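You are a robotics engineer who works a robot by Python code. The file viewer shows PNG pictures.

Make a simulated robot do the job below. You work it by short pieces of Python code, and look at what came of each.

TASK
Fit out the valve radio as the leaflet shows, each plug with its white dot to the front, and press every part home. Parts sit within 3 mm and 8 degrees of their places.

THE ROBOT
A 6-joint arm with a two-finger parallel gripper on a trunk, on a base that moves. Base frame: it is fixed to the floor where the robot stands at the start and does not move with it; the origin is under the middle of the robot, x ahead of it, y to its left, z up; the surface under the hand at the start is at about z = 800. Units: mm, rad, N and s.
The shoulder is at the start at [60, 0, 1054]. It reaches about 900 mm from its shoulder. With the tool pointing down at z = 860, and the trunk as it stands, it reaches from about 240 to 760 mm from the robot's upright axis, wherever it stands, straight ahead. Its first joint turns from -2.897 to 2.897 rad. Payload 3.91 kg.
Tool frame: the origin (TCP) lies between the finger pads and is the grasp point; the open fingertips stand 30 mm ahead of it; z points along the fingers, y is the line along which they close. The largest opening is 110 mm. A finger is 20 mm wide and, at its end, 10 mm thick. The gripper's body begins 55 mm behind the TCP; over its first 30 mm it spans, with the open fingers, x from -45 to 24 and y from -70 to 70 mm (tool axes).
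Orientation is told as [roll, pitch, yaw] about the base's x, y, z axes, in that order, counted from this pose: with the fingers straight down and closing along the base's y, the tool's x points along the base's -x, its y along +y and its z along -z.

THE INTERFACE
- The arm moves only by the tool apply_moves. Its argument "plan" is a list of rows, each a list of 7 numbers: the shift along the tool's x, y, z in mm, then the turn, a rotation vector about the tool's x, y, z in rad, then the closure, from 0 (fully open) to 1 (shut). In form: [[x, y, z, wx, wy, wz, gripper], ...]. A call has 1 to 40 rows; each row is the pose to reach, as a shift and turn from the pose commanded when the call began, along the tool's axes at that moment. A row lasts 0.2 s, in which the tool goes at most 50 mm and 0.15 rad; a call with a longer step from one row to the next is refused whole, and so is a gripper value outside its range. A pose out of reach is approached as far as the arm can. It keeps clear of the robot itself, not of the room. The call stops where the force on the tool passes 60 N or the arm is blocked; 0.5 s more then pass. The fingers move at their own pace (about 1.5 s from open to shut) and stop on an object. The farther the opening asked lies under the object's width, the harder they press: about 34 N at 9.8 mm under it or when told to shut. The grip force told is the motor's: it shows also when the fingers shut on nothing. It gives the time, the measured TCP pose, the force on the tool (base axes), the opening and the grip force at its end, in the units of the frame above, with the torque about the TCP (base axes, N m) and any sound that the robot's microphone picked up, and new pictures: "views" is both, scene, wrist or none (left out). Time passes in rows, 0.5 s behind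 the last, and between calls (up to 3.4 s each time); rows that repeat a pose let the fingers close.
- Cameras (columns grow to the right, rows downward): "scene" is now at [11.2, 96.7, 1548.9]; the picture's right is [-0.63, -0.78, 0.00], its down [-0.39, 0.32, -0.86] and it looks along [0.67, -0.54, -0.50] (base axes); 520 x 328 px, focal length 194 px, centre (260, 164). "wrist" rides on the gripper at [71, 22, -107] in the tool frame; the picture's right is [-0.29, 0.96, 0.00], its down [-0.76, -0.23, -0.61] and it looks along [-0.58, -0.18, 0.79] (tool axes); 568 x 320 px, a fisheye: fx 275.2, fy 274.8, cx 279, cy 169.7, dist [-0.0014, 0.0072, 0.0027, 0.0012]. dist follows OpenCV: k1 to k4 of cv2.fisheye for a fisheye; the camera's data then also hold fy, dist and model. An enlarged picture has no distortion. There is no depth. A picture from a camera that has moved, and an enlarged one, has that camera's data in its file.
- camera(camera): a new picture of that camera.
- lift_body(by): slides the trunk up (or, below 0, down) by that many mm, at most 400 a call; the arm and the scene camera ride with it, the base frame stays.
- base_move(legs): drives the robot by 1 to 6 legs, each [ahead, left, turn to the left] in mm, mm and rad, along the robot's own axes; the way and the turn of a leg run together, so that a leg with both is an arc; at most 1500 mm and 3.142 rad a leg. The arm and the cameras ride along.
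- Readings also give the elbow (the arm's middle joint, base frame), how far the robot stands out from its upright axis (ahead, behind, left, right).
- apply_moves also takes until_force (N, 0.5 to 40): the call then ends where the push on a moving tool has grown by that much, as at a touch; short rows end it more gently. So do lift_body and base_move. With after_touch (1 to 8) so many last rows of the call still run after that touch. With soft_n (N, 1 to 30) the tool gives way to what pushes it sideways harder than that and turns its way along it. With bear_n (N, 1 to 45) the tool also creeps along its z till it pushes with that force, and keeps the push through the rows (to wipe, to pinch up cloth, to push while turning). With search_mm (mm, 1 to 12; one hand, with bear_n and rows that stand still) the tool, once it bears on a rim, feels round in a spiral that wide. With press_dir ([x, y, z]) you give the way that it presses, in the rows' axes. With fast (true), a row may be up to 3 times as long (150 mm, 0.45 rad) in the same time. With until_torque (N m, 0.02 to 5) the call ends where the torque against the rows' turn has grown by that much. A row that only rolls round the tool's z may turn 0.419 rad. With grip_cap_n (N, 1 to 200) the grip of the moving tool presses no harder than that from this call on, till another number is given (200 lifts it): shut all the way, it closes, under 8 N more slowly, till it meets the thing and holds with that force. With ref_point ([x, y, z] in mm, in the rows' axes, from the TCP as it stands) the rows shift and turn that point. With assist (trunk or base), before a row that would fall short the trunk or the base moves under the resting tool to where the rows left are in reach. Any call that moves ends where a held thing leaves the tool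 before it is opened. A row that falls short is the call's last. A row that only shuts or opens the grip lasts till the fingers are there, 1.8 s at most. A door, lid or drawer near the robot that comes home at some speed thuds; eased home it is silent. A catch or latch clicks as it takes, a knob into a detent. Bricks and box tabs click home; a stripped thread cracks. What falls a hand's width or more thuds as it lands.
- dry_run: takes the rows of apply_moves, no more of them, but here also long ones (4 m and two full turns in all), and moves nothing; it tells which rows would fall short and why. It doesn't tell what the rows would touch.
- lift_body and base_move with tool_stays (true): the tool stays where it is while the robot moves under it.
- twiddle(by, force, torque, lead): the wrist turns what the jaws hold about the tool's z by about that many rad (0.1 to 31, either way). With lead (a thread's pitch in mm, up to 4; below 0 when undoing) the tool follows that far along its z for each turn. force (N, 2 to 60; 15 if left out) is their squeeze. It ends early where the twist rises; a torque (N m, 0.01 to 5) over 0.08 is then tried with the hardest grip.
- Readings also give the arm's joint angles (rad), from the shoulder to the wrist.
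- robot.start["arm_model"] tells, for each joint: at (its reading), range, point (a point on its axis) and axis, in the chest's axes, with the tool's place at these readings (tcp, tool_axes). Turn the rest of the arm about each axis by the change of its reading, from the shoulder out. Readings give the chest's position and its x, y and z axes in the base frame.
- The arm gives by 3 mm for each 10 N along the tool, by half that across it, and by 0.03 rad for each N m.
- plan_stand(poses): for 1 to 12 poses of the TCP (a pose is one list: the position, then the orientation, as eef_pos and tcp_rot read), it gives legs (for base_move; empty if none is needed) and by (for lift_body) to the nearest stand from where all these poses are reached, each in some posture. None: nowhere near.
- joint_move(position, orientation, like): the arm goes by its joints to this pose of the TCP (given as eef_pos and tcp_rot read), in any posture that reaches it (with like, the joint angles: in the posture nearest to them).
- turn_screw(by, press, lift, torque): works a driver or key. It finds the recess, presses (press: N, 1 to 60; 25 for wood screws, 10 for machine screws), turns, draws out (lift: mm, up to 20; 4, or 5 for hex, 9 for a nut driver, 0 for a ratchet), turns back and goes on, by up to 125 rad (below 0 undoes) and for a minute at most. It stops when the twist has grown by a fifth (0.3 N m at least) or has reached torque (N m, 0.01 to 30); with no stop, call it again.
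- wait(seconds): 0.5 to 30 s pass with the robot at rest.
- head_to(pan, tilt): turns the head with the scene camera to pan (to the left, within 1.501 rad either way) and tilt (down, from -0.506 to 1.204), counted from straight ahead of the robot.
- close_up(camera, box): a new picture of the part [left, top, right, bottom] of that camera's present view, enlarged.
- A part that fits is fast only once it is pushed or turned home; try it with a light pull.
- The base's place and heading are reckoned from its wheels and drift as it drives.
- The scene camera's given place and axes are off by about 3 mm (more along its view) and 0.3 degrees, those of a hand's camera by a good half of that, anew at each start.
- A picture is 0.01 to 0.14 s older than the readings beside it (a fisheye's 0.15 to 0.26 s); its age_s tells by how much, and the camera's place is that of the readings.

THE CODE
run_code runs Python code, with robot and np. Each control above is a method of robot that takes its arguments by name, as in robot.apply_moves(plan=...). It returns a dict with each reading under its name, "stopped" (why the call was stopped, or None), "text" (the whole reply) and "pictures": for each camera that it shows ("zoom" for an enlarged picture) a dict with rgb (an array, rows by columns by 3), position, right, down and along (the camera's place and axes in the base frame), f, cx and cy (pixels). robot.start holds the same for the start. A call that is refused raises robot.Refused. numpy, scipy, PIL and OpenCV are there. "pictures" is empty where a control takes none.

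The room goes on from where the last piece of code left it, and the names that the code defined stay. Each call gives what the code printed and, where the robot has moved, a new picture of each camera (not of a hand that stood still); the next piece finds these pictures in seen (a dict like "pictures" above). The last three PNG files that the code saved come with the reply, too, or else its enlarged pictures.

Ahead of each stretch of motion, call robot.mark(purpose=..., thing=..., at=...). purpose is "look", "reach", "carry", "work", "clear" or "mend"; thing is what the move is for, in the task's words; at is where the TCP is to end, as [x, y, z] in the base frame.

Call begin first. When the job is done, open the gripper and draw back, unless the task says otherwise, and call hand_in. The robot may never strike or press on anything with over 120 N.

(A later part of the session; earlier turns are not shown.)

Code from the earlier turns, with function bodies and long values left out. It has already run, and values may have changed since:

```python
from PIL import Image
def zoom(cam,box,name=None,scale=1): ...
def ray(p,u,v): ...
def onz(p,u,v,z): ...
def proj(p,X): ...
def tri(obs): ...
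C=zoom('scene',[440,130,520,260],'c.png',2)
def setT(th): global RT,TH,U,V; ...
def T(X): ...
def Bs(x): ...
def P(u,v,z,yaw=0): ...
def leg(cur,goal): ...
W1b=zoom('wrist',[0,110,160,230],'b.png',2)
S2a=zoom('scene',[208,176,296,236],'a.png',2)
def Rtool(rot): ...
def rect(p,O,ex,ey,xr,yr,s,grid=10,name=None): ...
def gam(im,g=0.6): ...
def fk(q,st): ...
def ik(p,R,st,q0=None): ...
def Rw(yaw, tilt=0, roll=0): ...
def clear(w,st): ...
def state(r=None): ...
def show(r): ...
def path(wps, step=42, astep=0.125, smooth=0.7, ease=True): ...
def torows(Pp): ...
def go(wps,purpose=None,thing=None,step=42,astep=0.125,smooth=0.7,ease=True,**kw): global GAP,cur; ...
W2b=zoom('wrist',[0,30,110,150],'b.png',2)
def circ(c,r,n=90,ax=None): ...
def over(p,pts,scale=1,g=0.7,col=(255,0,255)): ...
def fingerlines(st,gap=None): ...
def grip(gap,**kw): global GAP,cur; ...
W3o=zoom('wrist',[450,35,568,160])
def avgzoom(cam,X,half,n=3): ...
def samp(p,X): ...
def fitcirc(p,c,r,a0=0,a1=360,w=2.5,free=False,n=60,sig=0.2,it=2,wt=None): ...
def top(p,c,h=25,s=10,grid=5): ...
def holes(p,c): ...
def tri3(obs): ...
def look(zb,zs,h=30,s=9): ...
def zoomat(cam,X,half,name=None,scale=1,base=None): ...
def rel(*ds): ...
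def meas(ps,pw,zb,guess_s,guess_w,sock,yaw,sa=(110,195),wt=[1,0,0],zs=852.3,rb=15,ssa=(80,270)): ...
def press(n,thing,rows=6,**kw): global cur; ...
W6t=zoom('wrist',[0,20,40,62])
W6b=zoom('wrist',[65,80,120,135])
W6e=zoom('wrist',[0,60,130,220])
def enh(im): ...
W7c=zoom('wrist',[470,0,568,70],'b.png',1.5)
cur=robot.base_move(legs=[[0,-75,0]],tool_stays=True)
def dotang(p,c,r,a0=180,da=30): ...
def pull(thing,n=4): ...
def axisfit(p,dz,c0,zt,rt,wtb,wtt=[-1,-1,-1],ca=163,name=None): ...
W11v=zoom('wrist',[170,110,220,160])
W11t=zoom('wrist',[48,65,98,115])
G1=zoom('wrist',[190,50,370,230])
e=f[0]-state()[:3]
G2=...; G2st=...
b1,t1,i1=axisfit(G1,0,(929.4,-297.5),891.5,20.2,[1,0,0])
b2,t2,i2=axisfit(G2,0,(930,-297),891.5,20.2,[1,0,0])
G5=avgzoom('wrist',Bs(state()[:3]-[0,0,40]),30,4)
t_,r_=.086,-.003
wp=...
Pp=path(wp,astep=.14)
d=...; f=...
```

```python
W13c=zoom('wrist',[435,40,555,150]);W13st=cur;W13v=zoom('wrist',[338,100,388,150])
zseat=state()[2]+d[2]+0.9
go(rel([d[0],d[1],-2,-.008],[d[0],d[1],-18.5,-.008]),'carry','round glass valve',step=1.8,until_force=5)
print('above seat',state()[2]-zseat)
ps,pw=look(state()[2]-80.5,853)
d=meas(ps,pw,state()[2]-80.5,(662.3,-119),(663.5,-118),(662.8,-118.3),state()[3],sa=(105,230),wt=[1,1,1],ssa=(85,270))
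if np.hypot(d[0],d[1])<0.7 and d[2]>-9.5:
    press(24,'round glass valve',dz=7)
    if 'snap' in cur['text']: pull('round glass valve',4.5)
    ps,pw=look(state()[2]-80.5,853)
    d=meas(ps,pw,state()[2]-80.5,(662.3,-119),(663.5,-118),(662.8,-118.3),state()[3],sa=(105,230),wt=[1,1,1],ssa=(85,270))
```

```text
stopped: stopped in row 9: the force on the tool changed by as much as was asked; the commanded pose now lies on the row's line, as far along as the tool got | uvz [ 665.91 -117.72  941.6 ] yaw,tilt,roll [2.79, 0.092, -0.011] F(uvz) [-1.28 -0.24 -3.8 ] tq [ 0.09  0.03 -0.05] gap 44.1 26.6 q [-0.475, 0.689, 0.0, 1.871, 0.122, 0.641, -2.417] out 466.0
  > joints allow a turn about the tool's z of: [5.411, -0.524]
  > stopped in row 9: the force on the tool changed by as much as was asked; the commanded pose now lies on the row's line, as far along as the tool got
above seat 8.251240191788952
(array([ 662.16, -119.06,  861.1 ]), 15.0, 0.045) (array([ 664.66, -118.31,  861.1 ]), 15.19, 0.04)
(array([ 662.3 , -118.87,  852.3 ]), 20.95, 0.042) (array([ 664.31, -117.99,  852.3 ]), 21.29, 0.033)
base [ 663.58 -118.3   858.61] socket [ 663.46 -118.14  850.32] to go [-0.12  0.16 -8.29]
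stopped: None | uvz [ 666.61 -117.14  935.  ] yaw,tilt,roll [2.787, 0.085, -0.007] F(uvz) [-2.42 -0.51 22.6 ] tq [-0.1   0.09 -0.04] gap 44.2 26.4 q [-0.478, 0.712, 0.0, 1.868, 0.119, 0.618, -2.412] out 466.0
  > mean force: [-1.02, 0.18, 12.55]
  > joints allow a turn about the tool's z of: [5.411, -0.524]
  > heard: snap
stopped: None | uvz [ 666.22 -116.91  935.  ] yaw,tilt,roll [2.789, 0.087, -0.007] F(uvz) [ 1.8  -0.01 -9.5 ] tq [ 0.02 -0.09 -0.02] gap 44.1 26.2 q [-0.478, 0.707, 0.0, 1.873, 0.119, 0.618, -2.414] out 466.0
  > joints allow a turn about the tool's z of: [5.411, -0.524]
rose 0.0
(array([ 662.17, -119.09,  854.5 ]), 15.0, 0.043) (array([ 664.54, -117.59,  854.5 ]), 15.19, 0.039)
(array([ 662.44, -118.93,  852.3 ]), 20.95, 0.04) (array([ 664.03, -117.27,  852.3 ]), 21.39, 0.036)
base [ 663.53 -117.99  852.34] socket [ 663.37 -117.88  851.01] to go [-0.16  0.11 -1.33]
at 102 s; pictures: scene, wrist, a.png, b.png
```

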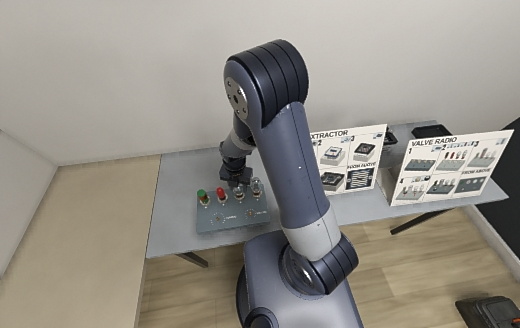

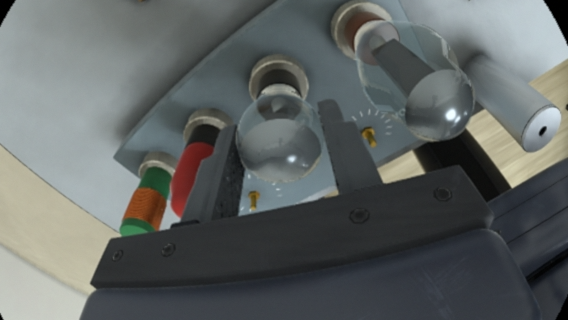

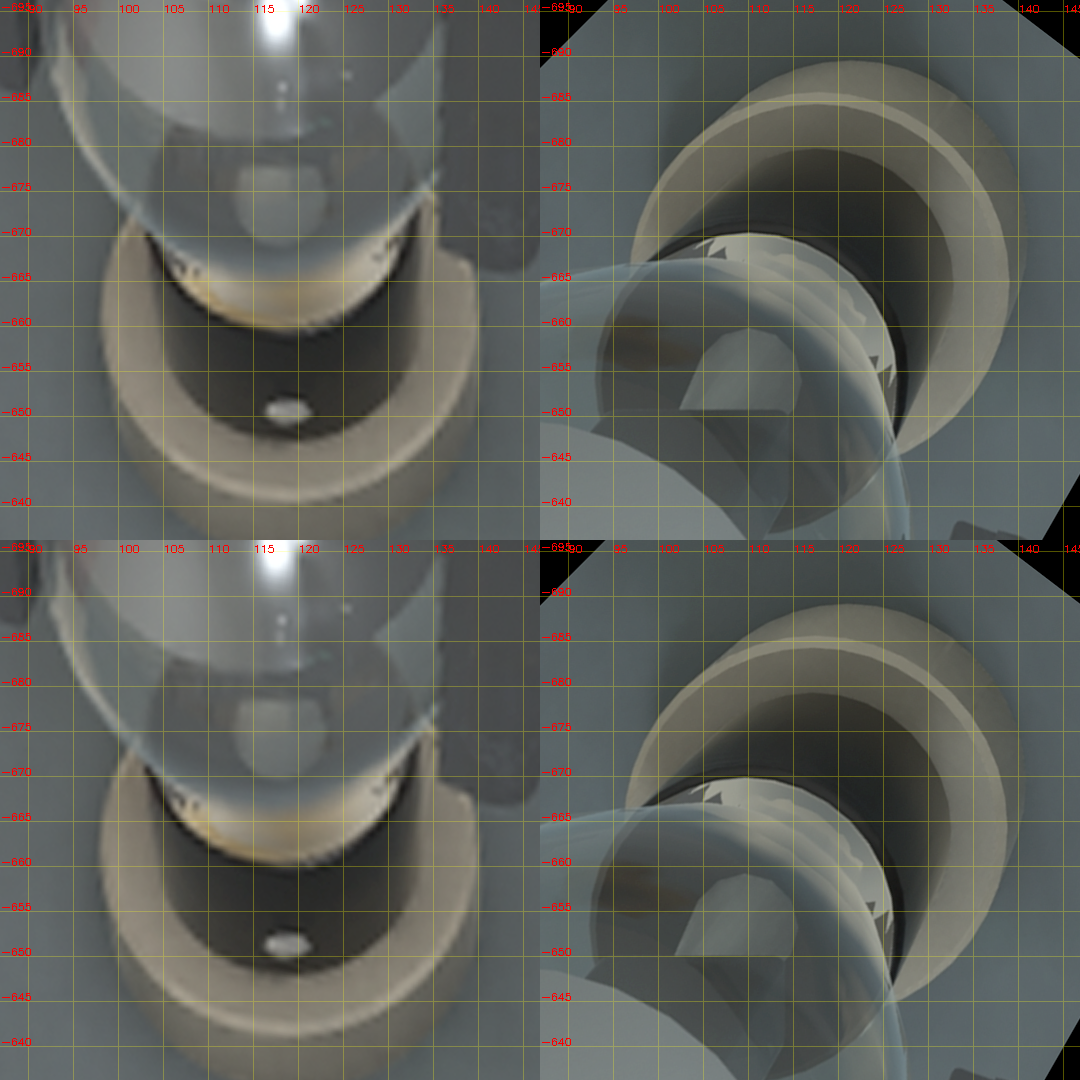

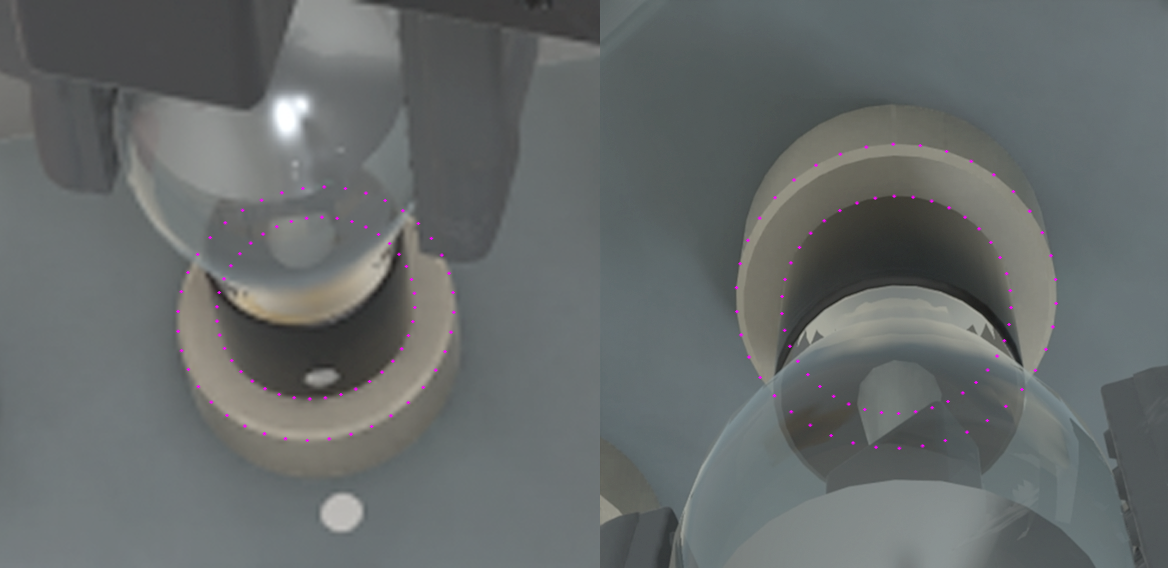

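```python
S9=seen['scene'];print('toolbox',T(onz(S9,487,320,100)))
S9a=zoom('scene',[375,110,520,215],'a.png',2)
Image.fromarray(np.vstack([np.hstack([gam(p['rgb']) for p in (W11v,W11t,W13c)]),np.hstack([gam(p['rgb']) for p in (W6t,W6b,W6e)])])).save('b.png')
S9b=zoom('scene',[195,40,385,300])
q=cur['joint angles'];_,_,pts,axs=fk(q,cur)
L=[circ(pts[5]-axs[4]*s_,42,40,axs[4]) for s_ in (50,100,150,200,250)]+[circ(pts[5]+axs[5]*s_,35,40,axs[5]) for s_ in (-42,42)]+[circ(pts[5]+axs[6]*s_,38,40,axs[6]) for s_ in (50,100)]
Image.fromarray(over(S9b,L,3)).save('c.png')
```

```text
toolbox [  -33.36 -1492.68   100.  ]
at 102 s; pictures: a.png, b.png, c.png
```

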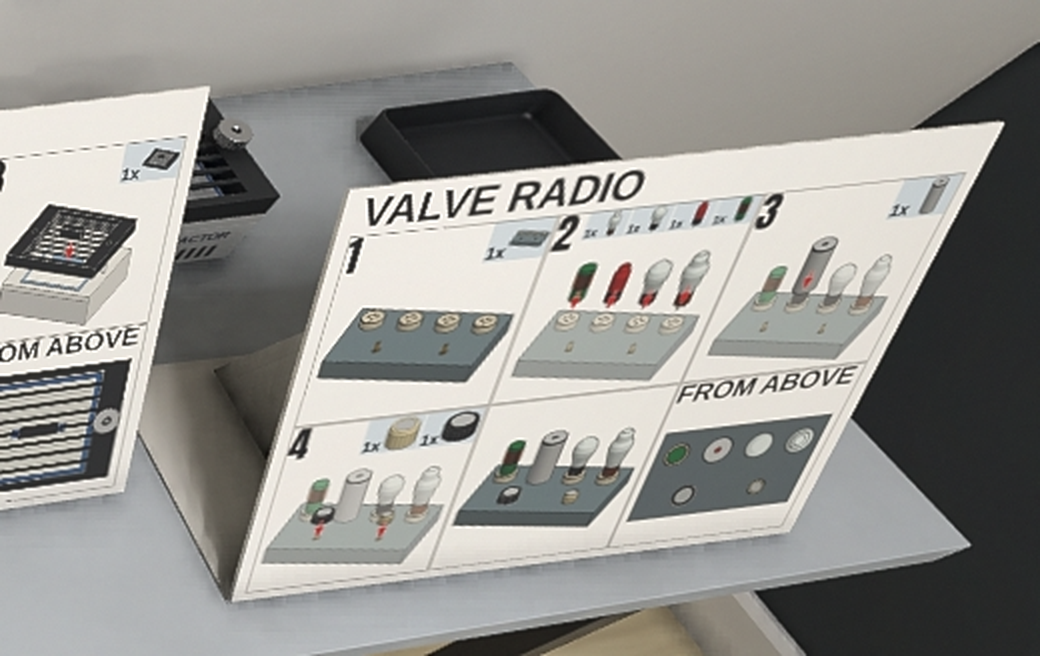

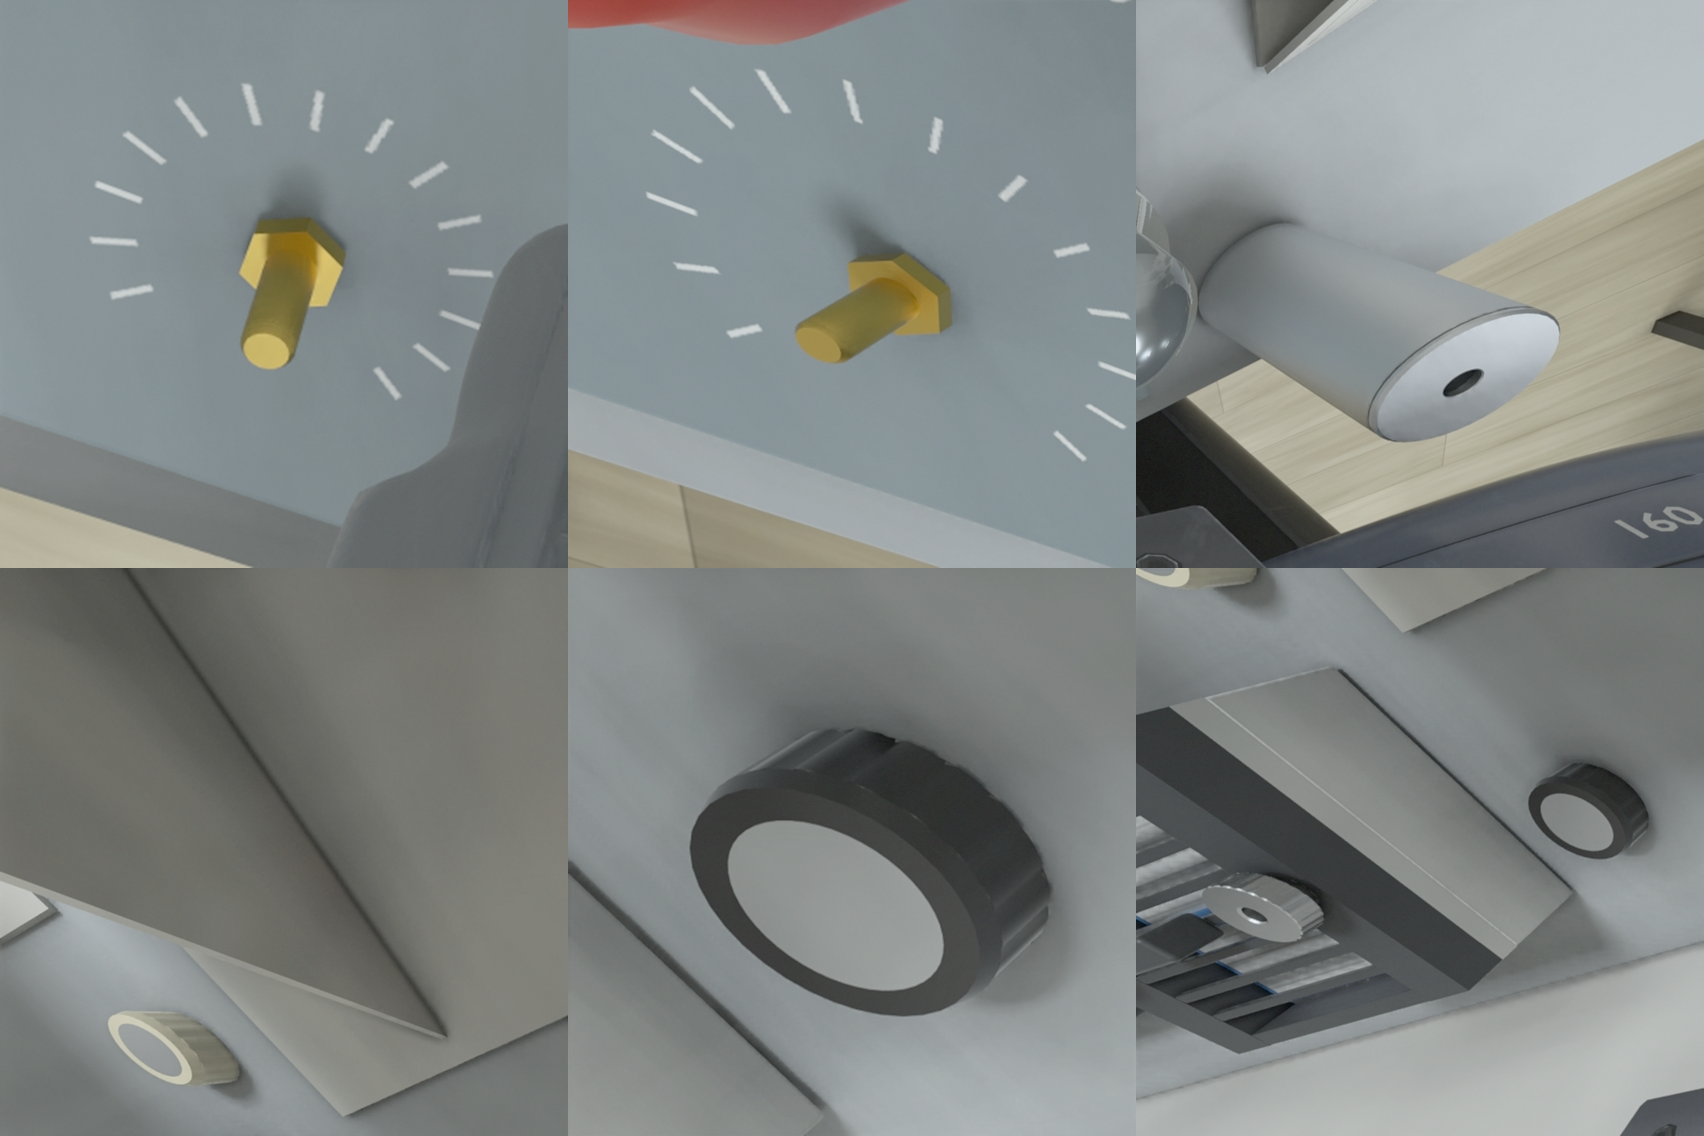

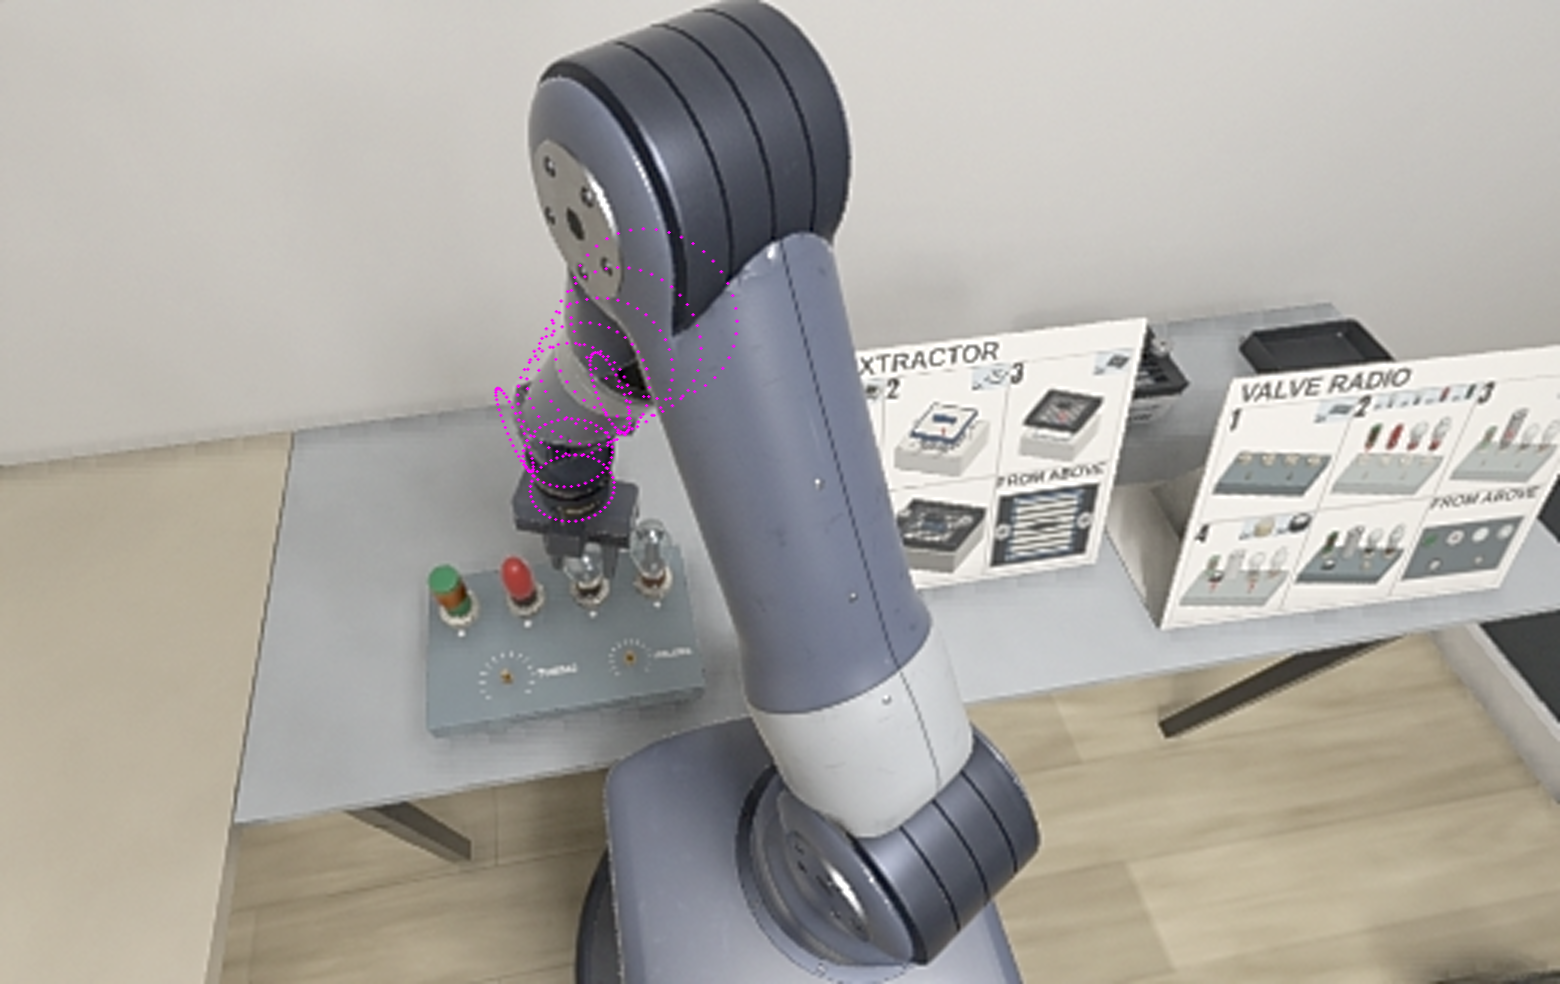

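```python
def tt(obs): X,e=tri(obs);return T(X),e
print('leaf2 top left',tt([(S9a,350/2,188/2),(C,533/2,182/2)]),'bottom left',T(onz(S9a,231/2,602/2,800)),'top right',tt([(S9a,1003/2,122/2),(C,938/2,167/2)]))
print('leaf1 top right',tt([(S9a,210/2,87/2),(W1b,265/2,718/2)]),'bottom right',T(onz(S9a,124/2,491/2,800)))
print('extr bottom',T(onz(W6e,1338-1136,669-568,801)),T(onz(W6e,1574-1136,893-568,801)))
for z in (850,860,870): print('extr top',T(onz(W6e,1170-1136,708-568,z)),T(onz(W6e,1468-1136,991-568,z)),T(onz(W6e,1241-1136,1052-568,z)),'nut',T(onz(W6e,1250-1136,914-568,z+12)))
print('black',tt([(W6b,835-568,906-568),(W2b,868/2,851/2),(W1b,978/2,547/2)]))
for z in (818,821,824): print('tan',T(onz(W6t,150,1048-568,z)),T(onz(W2b,97/2,395/2,z)),'black',T(onz(W6b,835-568,906-568,z)))
print('can',tt([(W13c,1463-1136,382),(W7c,800/1.5,556/1.5),(S9,288,213)]),T(onz(W13c,1463-1136,382,906)))
print(fitcirc(W13c,[537,-292,906],22,0,360,free=True,w=3),fitcirc(W13c,[537,-292,801],24,-40,110,free=True,w=3))
S2s=zoom('scene',[200,200,270,232])
print('vol top',tt([(W11v,267,351),(S2a,701/2,371/2)]),'tun top',tt([(W11t,819-568,343),(S2a,346/2,426/2)]))
print('vol nut',tt([(W11v,292,268),(S2a,701/2,389/2)]),'tun nut',tt([(W11t,894-568,296),(S2a,352/2,442/2)]))
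```

```text
leaf2 top left (array([ 680.84, -756.87, 1069.22]), [0.82, 0.82]) bottom left [ 533.17 -760.57  800.  ] top right (array([  669.02, -1176.88,  1069.38]), [0.34, 0.34])
leaf1 top right (array([ 771.72, -720.2 , 1067.42]), [0.3, 0.3]) bottom right [ 625.15 -727.78  800.  ]
extr bottom [ 815.66 -762.31  801.  ] [ 935.38 -764.25  801.  ]
extr top [ 813.18 -774.42  850.  ] [ 950.29 -812.8   850.  ] [ 947.44 -983.78  850.  ] nut [ 879.17 -834.09  862.  ]
extr top [ 814.82 -759.57  860.  ] [ 944.98 -796.01  860.  ] [ 942.28 -958.32  860.  ] nut [ 877.36 -815.06  872.  ]
extr top [ 816.47 -744.73  870.  ] [ 939.67 -779.22  870.  ] [ 937.12 -932.85  870.  ] nut [ 875.55 -796.03  882.  ]
black (array([ 896.96, -706.91,  821.83]), [0.86, 0.4, 1.06])
tan [ 769.08 -763.27  818.  ] [ 770.37 -765.46  818.  ] black [ 897.21 -709.74  818.  ]
tan [ 770.08 -759.59  821.  ] [ 771.17 -761.4   821.  ] black [ 896.53 -706.75  821.  ]
tan [ 771.09 -755.9   824.  ] [ 771.96 -757.33  824.  ] black [ 895.86 -703.77  824.  ]
can (array([ 538.37, -292.32,  904.43]), [1.85, 1.44, 1.17]) [ 542.76 -291.36  906.  ]
(array([ 535.88, -292.14,  906.  ]), 22.87, 0.775) (array([ 539.28, -293.26,  801.  ]), 23.76, 0.062)
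vol top (array([ 577.69, -152.68,  856.83]), [0.64, 0.64]) tun top (array([577.96, -21.47, 857.31]), [1.96, 1.96])
vol nut (array([ 577.2 , -152.99,  839.36]), [0.9, 0.9]) tun nut (array([577.76, -21.62, 840.84]), [2.32, 2.32])
at 102 s; pictures: 332_zoom.png
```

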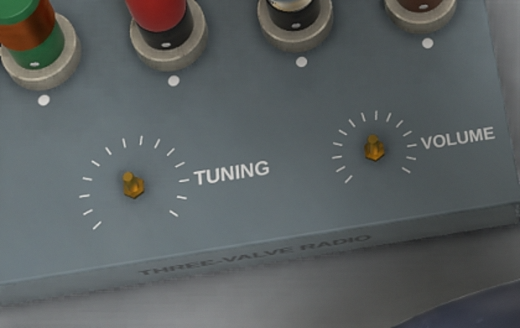

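```python
def boxpts(x,y,z,st=6):
    g=[np.linspace(a,b,max(2,int(np.ceil((b-a)/st))+1)) for a,b in (x,y,z)];Pn=np.stack(np.meshgrid(*g),-1).reshape(-1,3)
    m=np.zeros(len(Pn),bool)
    for i,(a,b) in enumerate((x,y,z)): m|=np.isclose(Pn[:,i],a)|np.isclose(Pn[:,i],b)
    return Pn[m]
def handpts(gap):
    g=gap/2+1;D={}
    D['finger']=np.vstack([boxpts((-10,10),(g,g+10),(4,30)),boxpts((-10,10),(g,g+15),(-55,4))]);D['finger']=np.vstack([D['finger'],D['finger']*[1,-1,1]])
    D['body']=boxpts((-24,24),(-60,60),(-105,-55),8);D['bump']=boxpts((-45,-24),(-32,32),(-105,-55),8)
    a=np.linspace(0,2*np.pi,20,endpoint=False)
    D['flange']=np.array([[38*np.cos(t),38*np.sin(t),z] for t in a for z in np.arange(-105,-190,-12)])
    Rc=np.array([[-0.29,0.957,0],[-0.76,-0.23,-0.607],[-0.581,-0.175,0.795]])
    D['cam']=np.vstack([np.array([71,22,-107])+boxpts((-17,17),(-17,17),(-28,3),8)@Rc,boxpts((30,75),(5,28),(-150,-120),10)])
    return D
def boxd(Pn,lo,hi):
    q=np.maximum(np.array(lo)-Pn,Pn-np.array(hi));return np.linalg.norm(np.maximum(q,0),axis=1)+np.minimum(q.max(1),0)
def plated(Pn,a,b,v0,v1,th=5):
    a=np.array(a,float);b=np.array(b,float);L=np.linalg.norm(b-a);e=(b-a)/L;n=np.array([e[1],-e[0]]);q=Pn[:,[0,2]]-a
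    return boxd(np.stack([q@e,Pn[:,1],q@n],1),[0,v0,0],[L,v1,th])
def strutd(Pn,a,b,ub,v):
    a=np.array(a,float);b=np.array(b,float);c=np.array([ub,800.]);q=Pn[:,[0,2]];ds=[]
    for p1,p2 in ((a,b),(b,c)):
        e=(p2-p1)/np.linalg.norm(p2-p1);ds.append((q-p1)@np.array([-e[1],e[0]]))
    ds.append(q[:,1]-b[1])
    return np.hypot(np.maximum(np.max(ds,0),0),np.maximum(abs(Pn[:,1]-v)-2,0))
def cyld(Pn,c,r,zt):
    a=np.linalg.norm(Pn[:,:2]-c,axis=1)-r;b=Pn[:,2]-zt;return np.hypot(np.maximum(a,0),np.maximum(b,0))+np.minimum(np.maximum(a,b),0)
OFF=np.zeros(3)
OB=dict(leaf1=lambda P:plated(P,(623,800),(775,1067),-724,-301),leaf2=lambda P:plated(P,(532,800),(681,1070),-1180,-757),
 st1=lambda P:strutd(P,(623,800),(775,1067),806,-638),st2=lambda P:strutd(P,(532,800),(681,1070),715,-843),
 wall=lambda P:989-P[:,0],extr=lambda P:boxd(P,[815,-914,790],[937,-762,879]),nut=lambda P:cyld(P,[874,-778],16,893),handle=lambda P:boxd(P,[868,-860,790],[882,-815,897]),
 tall=lambda P:np.minimum(cyld(P,[665,-189],24,940),cyld(P,[665,-189],16,969)),rnd=lambda P:cyld(P,[665,-117],24,942),red=lambda P:cyld(P,[665,-45],24,945),green=lambda P:cyld(P,[665,27],17,925))
def stand(u,v,h=-0.586,z=1143.1):
    return {'chest position':Bs([u,v,z]),'chest axes':[[np.cos(h),np.sin(h),0],[-np.sin(h),np.cos(h),0],[0,0,1]],'joint angles':[0,.9,0,1.3,0,.9,0]}
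def clr(w,st,skip=(),full=False):
    R=Rw(*w[3:6]);p=Bs(w[:3]);sh=T(st['chest position'])+[60,0,0];j1=-np.arctan2(w[1]-sh[1],w[0]-sh[0])
    q,e=ik(p,R,st,[j1,.9,0,1.4,0,.8,-w[3]-j1]);_,_,pts,axs=fk(q,st)
    D={k:(T(p+v@R.T),0) for k,v in handpts(w[6]).items()}
    D['fore']=(T(pts[5]-np.arange(0,330,8)[:,None]*axs[4]),41)
    D['j6']=(T(np.vstack([circ(pts[5]+axs[5]*s_,34,16,axs[5]) for s_ in (-38,-19,0,19,38)])),0)
    res=sorted((round(float(f(Pn).min()-r),1),k,o) for k,(Pn,r) in D.items() for o,f in OB.items() if o not in skip)
    return (res[:4],q,round(float(e),1)) if full else res[0]
import itertools
for name,(ku,kv),gap in (('tan',(770,-759),40),('black',(897,-707),50)):
  for sv in (-600,-750):
    st=stand(298,sv);out=[]
    for yaw,tilt in itertools.product(np.radians(np.arange(-165,181,15)),np.radians([-20,-15,-10,-5,0,5,10,15,20])):
        R=Rw(yaw,tilt);p=np.array([ku,kv,812])-T(R[:,2])*23
        c=clr([*p,yaw,tilt,0,gap],st);out.append((c,round(np.degrees(yaw)),round(np.degrees(tilt))))
    out.sort(reverse=True);print(name,sv);[print('  ',o) for o in out[:9]]
```

```text
tan -600
   ((5.6, 'body', 'extr'), 135, 10)
   ((5.6, 'body', 'extr'), 90, 10)
   ((5.6, 'body', 'extr'), -90, -10)
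   ((5.6, 'body', 'extr'), -105, -10)
   ((5.3, 'j6', 'leaf1'), -90, -5)
   ((5.1, 'j6', 'leaf1'), 90, 5)
   ((4.7, 'fore', 'leaf1'), 150, 10)
   ((4.7, 'finger', 'extr'), 105, 10)
   ((4.6, 'j6', 'leaf1'), -75, -5)
tan -750
   ((8.6, 'body', 'extr'), 90, 5)
   ((8.6, 'body', 'extr'), -90, -5)
   ((8.3, 'finger', 'extr'), -105, -5)
   ((8.1, 'j6', 'leaf1'), 120, 5)
   ((7.6, 'j6', 'leaf1'), -120, -5)
   ((7.3, 'j6', 'leaf1'), -135, -5)
   ((7.3, 'fore', 'leaf2'), -120, -10)
   ((7.2, 'j6', 'leaf1'), 45, 5)
   ((6.5, 'body', 'extr'), 150, 10)
black -600
   ((25.0, 'fore', 'leaf1'), 90, 0)
   ((23.6, 'fore', 'leaf1'), 90, 5)
   ((22.9, 'fore', 'st1'), 75, -5)
   ((21.8, 'body', 'extr'), 75, 0)
   ((21.0, 'fore', 'st1'), 105, -5)
   ((21.0, 'fore', 'st1'), 90, -5)
   ((19.7, 'body', 'extr'), 105, 0)
   ((17.7, 'bump', 'extr'), -105, 5)
   ((17.1, 'body', 'wall'), 60, -10)
black -750
   ((26.6, 'fore', 'leaf1'), 90, 0)
   ((25.7, 'fore', 'leaf1'), 90, -5)
   ((25.0, 'body', 'wall'), 75, -5)
   ((23.8, 'body', 'nut'), 90, 5)
   ((23.3, 'fore', 'leaf1'), 105, -5)
   ((22.4, 'fore', 'st1'), -90, 10)
   ((22.3, 'fore', 'st1'), 90, -10)
   ((22.2, 'body', 'wall'), 75, -10)
   ((21.8, 'body', 'extr'), 75, 0)
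at 102 s; pictures: none, as the robot has not moved
```

```python
from scipy.optimize import minimize
_hp={}
_h0=handpts
def handpts(g):
    g=round(g)
    if g not in _hp:_hp[g]=_h0(g)
    return _hp[g]
def tanpose(yaw,tilt,roll,zt=808,dx=0,k=(770,-759),gap=38):
    R=Rw(yaw,tilt,roll);p=np.array([*k,zt+6])-T(R[:,2])*24+T(R[:,0])*dx;return [*p,yaw,tilt,roll,gap]
for sv in (-620,-720,-850):
  st=stand(305,sv)
  for y0,useroll in ((90,0),(140,0),(-90,0),(-45,0),(45,0),(175,1),(135,1),(90,1),(-140,1),(0,1)):
    f=lambda x:-clr(tanpose(x[0],x[1],x[2]*useroll),st)[0]
    best=min((minimize(f,[np.radians(y0),t0,0],method='Nelder-Mead',options=dict(maxfev=90,initial_simplex=np.array([np.radians(y0),t0,0])+np.array([[0,0,0],[.25,0,0],[0,.08,0],[0,0,.08]]))) for t0 in (-.1,.1)),key=lambda s:s.fun)
    print(sv,np.degrees(best.x*[1,1,useroll]).round(0),clr(tanpose(best.x[0],best.x[1],best.x[2]*useroll),st,full=True)[0])
```

```text
-620 [89.  7. -0.] [(10.1, 'finger', 'extr'), (10.3, 'body', 'extr'), (13.6, 'j6', 'leaf1'), (19.6, 'fore', 'leaf1')]
-620 [127.   7.  -0.] [(10.3, 'body', 'extr'), (10.6, 'j6', 'leaf1'), (11.0, 'fore', 'leaf1'), (11.2, 'finger', 'extr')]
-620 [-95.  -8.   0.] [(10.1, 'body', 'extr'), (10.1, 'finger', 'extr'), (15.1, 'j6', 'leaf1'), (19.0, 'bump', 'extr')]
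-620 [-93.  -7.   0.] [(10.1, 'finger', 'extr'), (10.8, 'body', 'extr'), (11.0, 'j6', 'leaf1'), (17.1, 'fore', 'leaf1')]
-620 [44.  7. -0.] [(6.7, 'fore', 'leaf2'), (6.7, 'j6', 'leaf1'), (6.9, 'body', 'leaf1'), (7.7, 'cam', 'st2')]
-620 [175.   2. -10.] [(23.4, 'fore', 'leaf2'), (23.5, 'body', 'extr'), (23.9, 'j6', 'leaf1'), (26.0, 'bump', 'leaf1')]
-620 [174.   2. -10.] [(23.3, 'body', 'extr'), (23.7, 'fore', 'leaf2'), (23.7, 'j6', 'leaf1'), (25.8, 'bump', 'leaf1')]
-620 [174.   2. -10.] [(23.3, 'body', 'extr'), (23.4, 'fore', 'leaf2'), (25.7, 'j6', 'leaf1'), (26.9, 'bump', 'leaf1')]
-620 [-132.   -8.   -2.] [(11.7, 'body', 'extr'), (11.7, 'body', 'leaf1'), (11.7, 'fore', 'leaf2'), (13.5, 'finger', 'extr')]
-620 [12.  4.  7.] [(12.6, 'bump', 'extr'), (12.9, 'body', 'leaf1'), (13.7, 'fore', 'leaf2'), (14.5, 'body', 'extr')]
-720 [85.  7. -0.] [(10.1, 'finger', 'extr'), (10.3, 'body', 'extr'), (15.2, 'j6', 'leaf1'), (21.0, 'cam', 'st2')]
-720 [125.   7.  -0.] [(10.7, 'body', 'extr'), (10.7, 'finger', 'extr'), (10.7, 'j6', 'leaf1'), (13.8, 'fore', 'leaf1')]
-720 [-96.  -6.   0.] [(10.1, 'finger', 'extr'), (10.8, 'body', 'extr'), (12.6, 'j6', 'leaf1'), (18.8, 'body', 'leaf1')]
-720 [-96.  -8.   0.] [(10.1, 'body', 'extr'), (10.1, 'finger', 'extr'), (16.3, 'j6', 'leaf1'), (19.3, 'bump', 'extr')]
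-720 [44.  6. -0.] [(7.6, 'body', 'leaf1'), (7.6, 'j6', 'leaf1'), (9.3, 'cam', 'st2'), (10.7, 'fore', 'leaf2')]
-720 [175.   1. -10.] [(24.3, 'body', 'extr'), (24.3, 'fore', 'leaf2'), (24.6, 'j6', 'leaf1'), (25.7, 'bump', 'leaf1')]
-720 [173.   1. -10.] [(24.2, 'body', 'extr'), (24.2, 'fore', 'leaf2'), (26.2, 'bump', 'leaf1'), (26.5, 'j6', 'leaf1')]
-720 [174.   1. -11.] [(24.1, 'body', 'extr'), (24.1, 'fore', 'leaf2'), (27.6, 'bump', 'leaf1'), (28.4, 'j6', 'leaf1')]
-720 [-127.   -6.   -2.] [(11.4, 'body', 'extr'), (11.4, 'body', 'leaf1'), (11.7, 'finger', 'extr'), (12.1, 'j6', 'leaf1')]
-720 [7. 4. 6.] [(13.5, 'bump', 'extr'), (13.5, 'fore', 'leaf2'), (13.5, 'j6', 'leaf1'), (15.9, 'body', 'leaf1')]
-850 [85.  8. -0.] [(10.1, 'body', 'extr'), (10.1, 'finger', 'extr'), (20.5, 'cam', 'st2'), (21.3, 'j6', 'leaf1')]
-850 [144.   7.  -0.] [(12.2, 'body', 'extr'), (12.2, 'fore', 'leaf1'), (13.5, 'j6', 'leaf1'), (20.3, 'finger', 'extr')]
-850 [-96.  -6.   0.] [(10.1, 'finger', 'extr'), (10.8, 'body', 'extr'), (18.4, 'j6', 'leaf1'), (18.8, 'body', 'leaf1')]
-850 [-93.  -5.   0.] [(10.1, 'finger', 'extr'), (11.8, 'body', 'extr'), (12.9, 'fore', 'leaf1'), (14.2, 'j6', 'leaf1')]
-850 [45.  5. -0.] [(7.9, 'body', 'leaf1'), (8.0, 'cam', 'st2'), (9.5, 'fore', 'leaf1'), (10.9, 'j6', 'leaf1')]
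-850 [175.   1.  -9.] [(24.5, 'body', 'extr'), (24.5, 'fore', 'leaf2'), (24.9, 'bump', 'leaf1'), (26.8, 'j6', 'leaf1')]
-850 [174.   1. -10.] [(24.5, 'body', 'extr'), (24.5, 'fore', 'leaf2'), (25.3, 'bump', 'leaf1'), (27.2, 'fore', 'st2')]
-850 [87.  7. -4.] [(11.6, 'finger', 'extr'), (11.9, 'fore', 'leaf2'), (13.7, 'body', 'extr'), (16.3, 'cam', 'st2')]
-850 [-130.   -6.   -2.] [(11.6, 'body', 'extr'), (11.6, 'body', 'leaf1'), (12.4, 'finger', 'extr'), (15.9, 'j6', 'leaf1')]
-850 [10.  4.  5.] [(14.3, 'bump', 'extr'), (14.4, 'fore', 'leaf2'), (14.7, 'j6', 'leaf1'), (14.8, 'body', 'leaf1')]
at 102 s; pictures: none, as the robot has not moved
```

```python
s=state()
robot.mark(purpose='clear',thing='round glass valve',at=[float(x) for x in Bs([s[0],s[1],1025])])
grip(54)
go([[s[0]+1,s[1],990,s[3],.06,0,54],[650,-125,1025,2.65,0.0,0,62]],step=35)
robot.mark(purpose='reach',thing='screening can',at=cur['eef_pos'])
g=Bs([300,-625,0]);L=leg(cur['robot x, y, heading'],[g[0],g[1],cur['robot x, y, heading'][2]]);print(L)
cur=robot.base_move(legs=[L],tool_stays=True);show(cur);print(cur['robot x, y, heading'],T(cur['chest position']))
S10=avgzoom('scene',Bs([620,-130,870]),60,1);Image.fromarray(S10['rgb']).resize((1300,820),Image.BICUBIC).save('a.png')
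```

```text
stopped: None | uvz [ 664.81 -116.76  933.9 ] yaw,tilt,roll [2.789, 0.087, -0.007] F(uvz) [-0.66  0.28 -0.1 ] tq [-0.03  0.01  0.  ] gap 54.2 0.1 q [-0.478, 0.707, 0.0, 1.873, 0.119, 0.618, -2.412] out 465.0
  > mean force: [0.1, -0.48, -0.79]
  > joints allow a turn about the tool's z of: [5.411, -0.524]
stopped: None | uvz [ 651.01 -125.08 1027.6 ] yaw,tilt,roll [2.648, -0.004, 0.003] F(uvz) [0.58 0.02 0.4 ] tq [0.02 0.01 0.  ] gap 60.8 0.0 q [-0.522, 0.417, 0.0, 1.923, -0.005, 0.801, -2.126] out 433.0
  > joints allow a turn about the tool's z of: [5.061, -0.873]
[6.624993390047461, -329.2676953609099, 0.0]
stopped: None | uvz [ 652.04 -122.26 1026.  ] yaw,tilt,roll [2.651, -0.0, 0.004] F(uvz) [ 1.13 -0.81  0.  ] tq [-0.   -0.01 -0.02] gap 60.8 0.1 q [-1.045, 0.934, 0.0, 1.011, -0.002, 1.199, -1.607] out 427.0
[-87.5, -686.1, -0.583] [ 301.55 -620.29 1143.1 ]
at 111 s; pictures: scene, wrist, a.png
```

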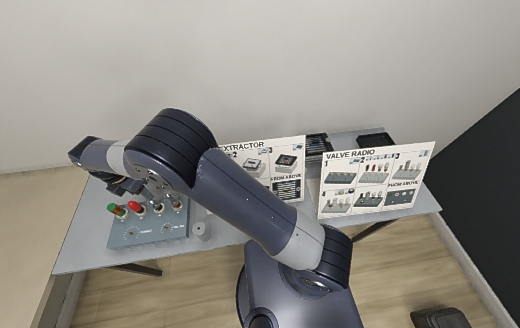

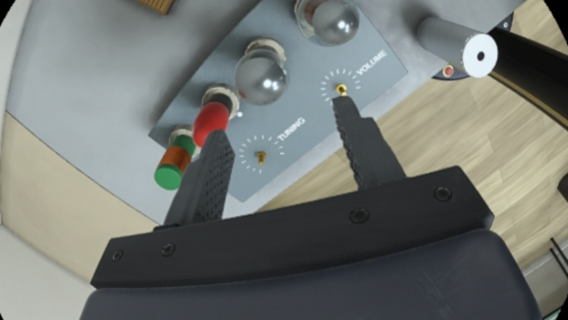

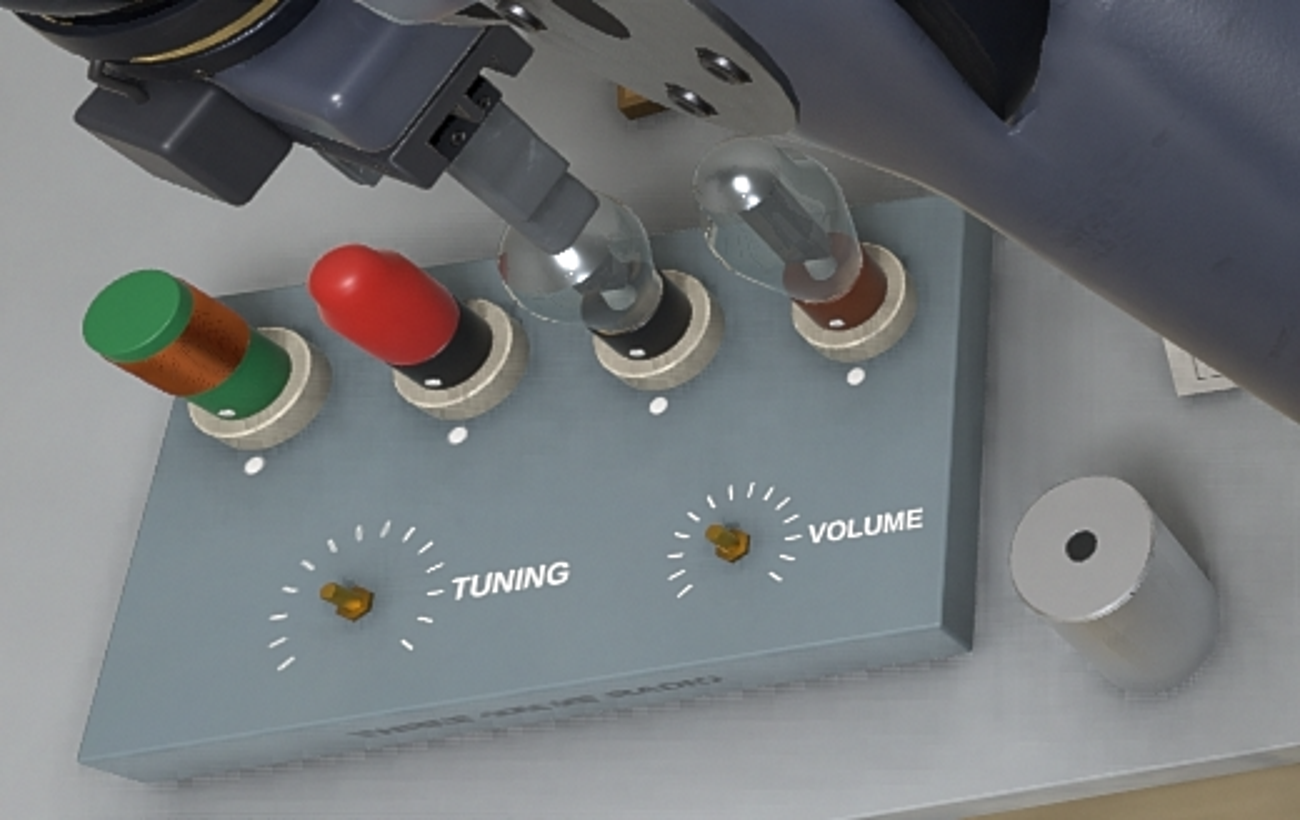

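```python
def blob(p,c,h,dark=True,ch=0):
    x=np.array(c,float)
    for k in range(5):
        g=np.arange(-h,h,0.1);A,Bb=np.meshgrid(g,g);X=x+np.stack([A,Bb,0*A],-1);I=samp(p,Bs(X))[...,ch]
        m=(I<(I.min()+I.max())/2) if dark else (I>(I.min()+I.max())/2);x=X[m].mean(0)
    return x,round(float(np.sqrt(m.sum()*.01/np.pi)),2)
Sc2=avgzoom('scene',Bs([538,-292,870]),20,3);Wc2=avgzoom('wrist',Bs([538,-292,870]),48,2)
a=blob(Sc2,[538,-292,904],10);b=blob(Wc2,[538,-292,904],10);print(a,b);CAN=tri3([(Sc2,a[0]),(Wc2,b[0])]);print('can',CAN)
print(fitcirc(Wc2,b[0],23,0,360,free=True,wt=[-1,-1,-1]))
Ss2=avgzoom('scene',Bs([662,-47,853]),16,4)
print('socket2 scene',fitcirc(Ss2,[662,-47,852.3],20.95,140,320,w=4,sig=.4,wt=[-1,-1,-1],it=4))
Sv=avgzoom('scene',Bs([577,-153,848]),14,4);St=avgzoom('scene',Bs([577,-22,848]),14,4)
Wv=avgzoom('wrist',Bs([577,-153,848]),25,2);Wt=avgzoom('wrist',Bs([577,-22,848]),25,2)
Image.fromarray(np.vstack([np.hstack([top(p,[577,-153,857],20,10) for p in (Sv,Wv)]),np.hstack([top(p,[577,-22,857],20,10) for p in (St,Wt)])])).save('b.png')
Sk=zoom('scene',[280,120,370,215],'c.png',2)
wp=[[545,-280,1010,2.44,0,0,66],[CAN[0]+2,CAN[1]+1,955,2.44,0,0,66]]
d=robot.dry_run(plan=torows(path(wp+[[CAN[0]+2,CAN[1]+1,885,2.44,0,0,66],[545,-280,1035,2.44,0,0,66],[666,-44,1035,2.44,0,0,66],[666,-44,920,2.44,0,0,66]])))['text'];print(d)
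if d.startswith('every'):
    go(wp,'reach','screening can')
    W14=avgzoom('wrist',Bs(CAN-[0,0,20]),70,2)
    f=blob(W14,CAN+[0,0,2.5],10);g=fitcirc(W14,[*f[0][:2],800.5],23.8,303-60,303+60,w=3,it=3);print(f,g,f[0]-state()[:3])
    Image.fromarray(over(W14,[circ(Bs(f[0]),23.8,50),circ(Bs(g[0]),23.8,50)],1.5)).save('a.png')
```

```text
(array([ 537.39, -292.01,  904.  ]), 5.05) (array([ 538.08, -289.99,  904.  ]), 5.14)
can [ 537.45 -291.15  902.61]
(array([ 537.97, -290.09,  904.  ]), 23.07, 0.036)
socket2 scene (array([661.24, -46.31, 852.3 ]), 20.95, 0.043)
every row is in reach
stopped: None | uvz [ 539.2  -289.44  955.7 ] yaw,tilt,roll [2.441, -0.008, 0.0] F(uvz) [-0.43  1.39  0.5 ] tq [-0.02 -0.   -0.02] gap 66.7 0.0 q [-1.082, 0.658, 0.0, 1.845, -0.012, 0.639, -1.351] out 299.0
  > joints allow a turn about the tool's z of: [4.363, -1.571]
(array([ 539.1 , -289.55,  905.11]), 5.11) (array([ 538.78, -289.48,  800.5 ]), 23.8, 0.079) [ -0.1   -0.11 -50.59]
at 114 s; pictures: scene, wrist, b.png, c.png, a.png
```

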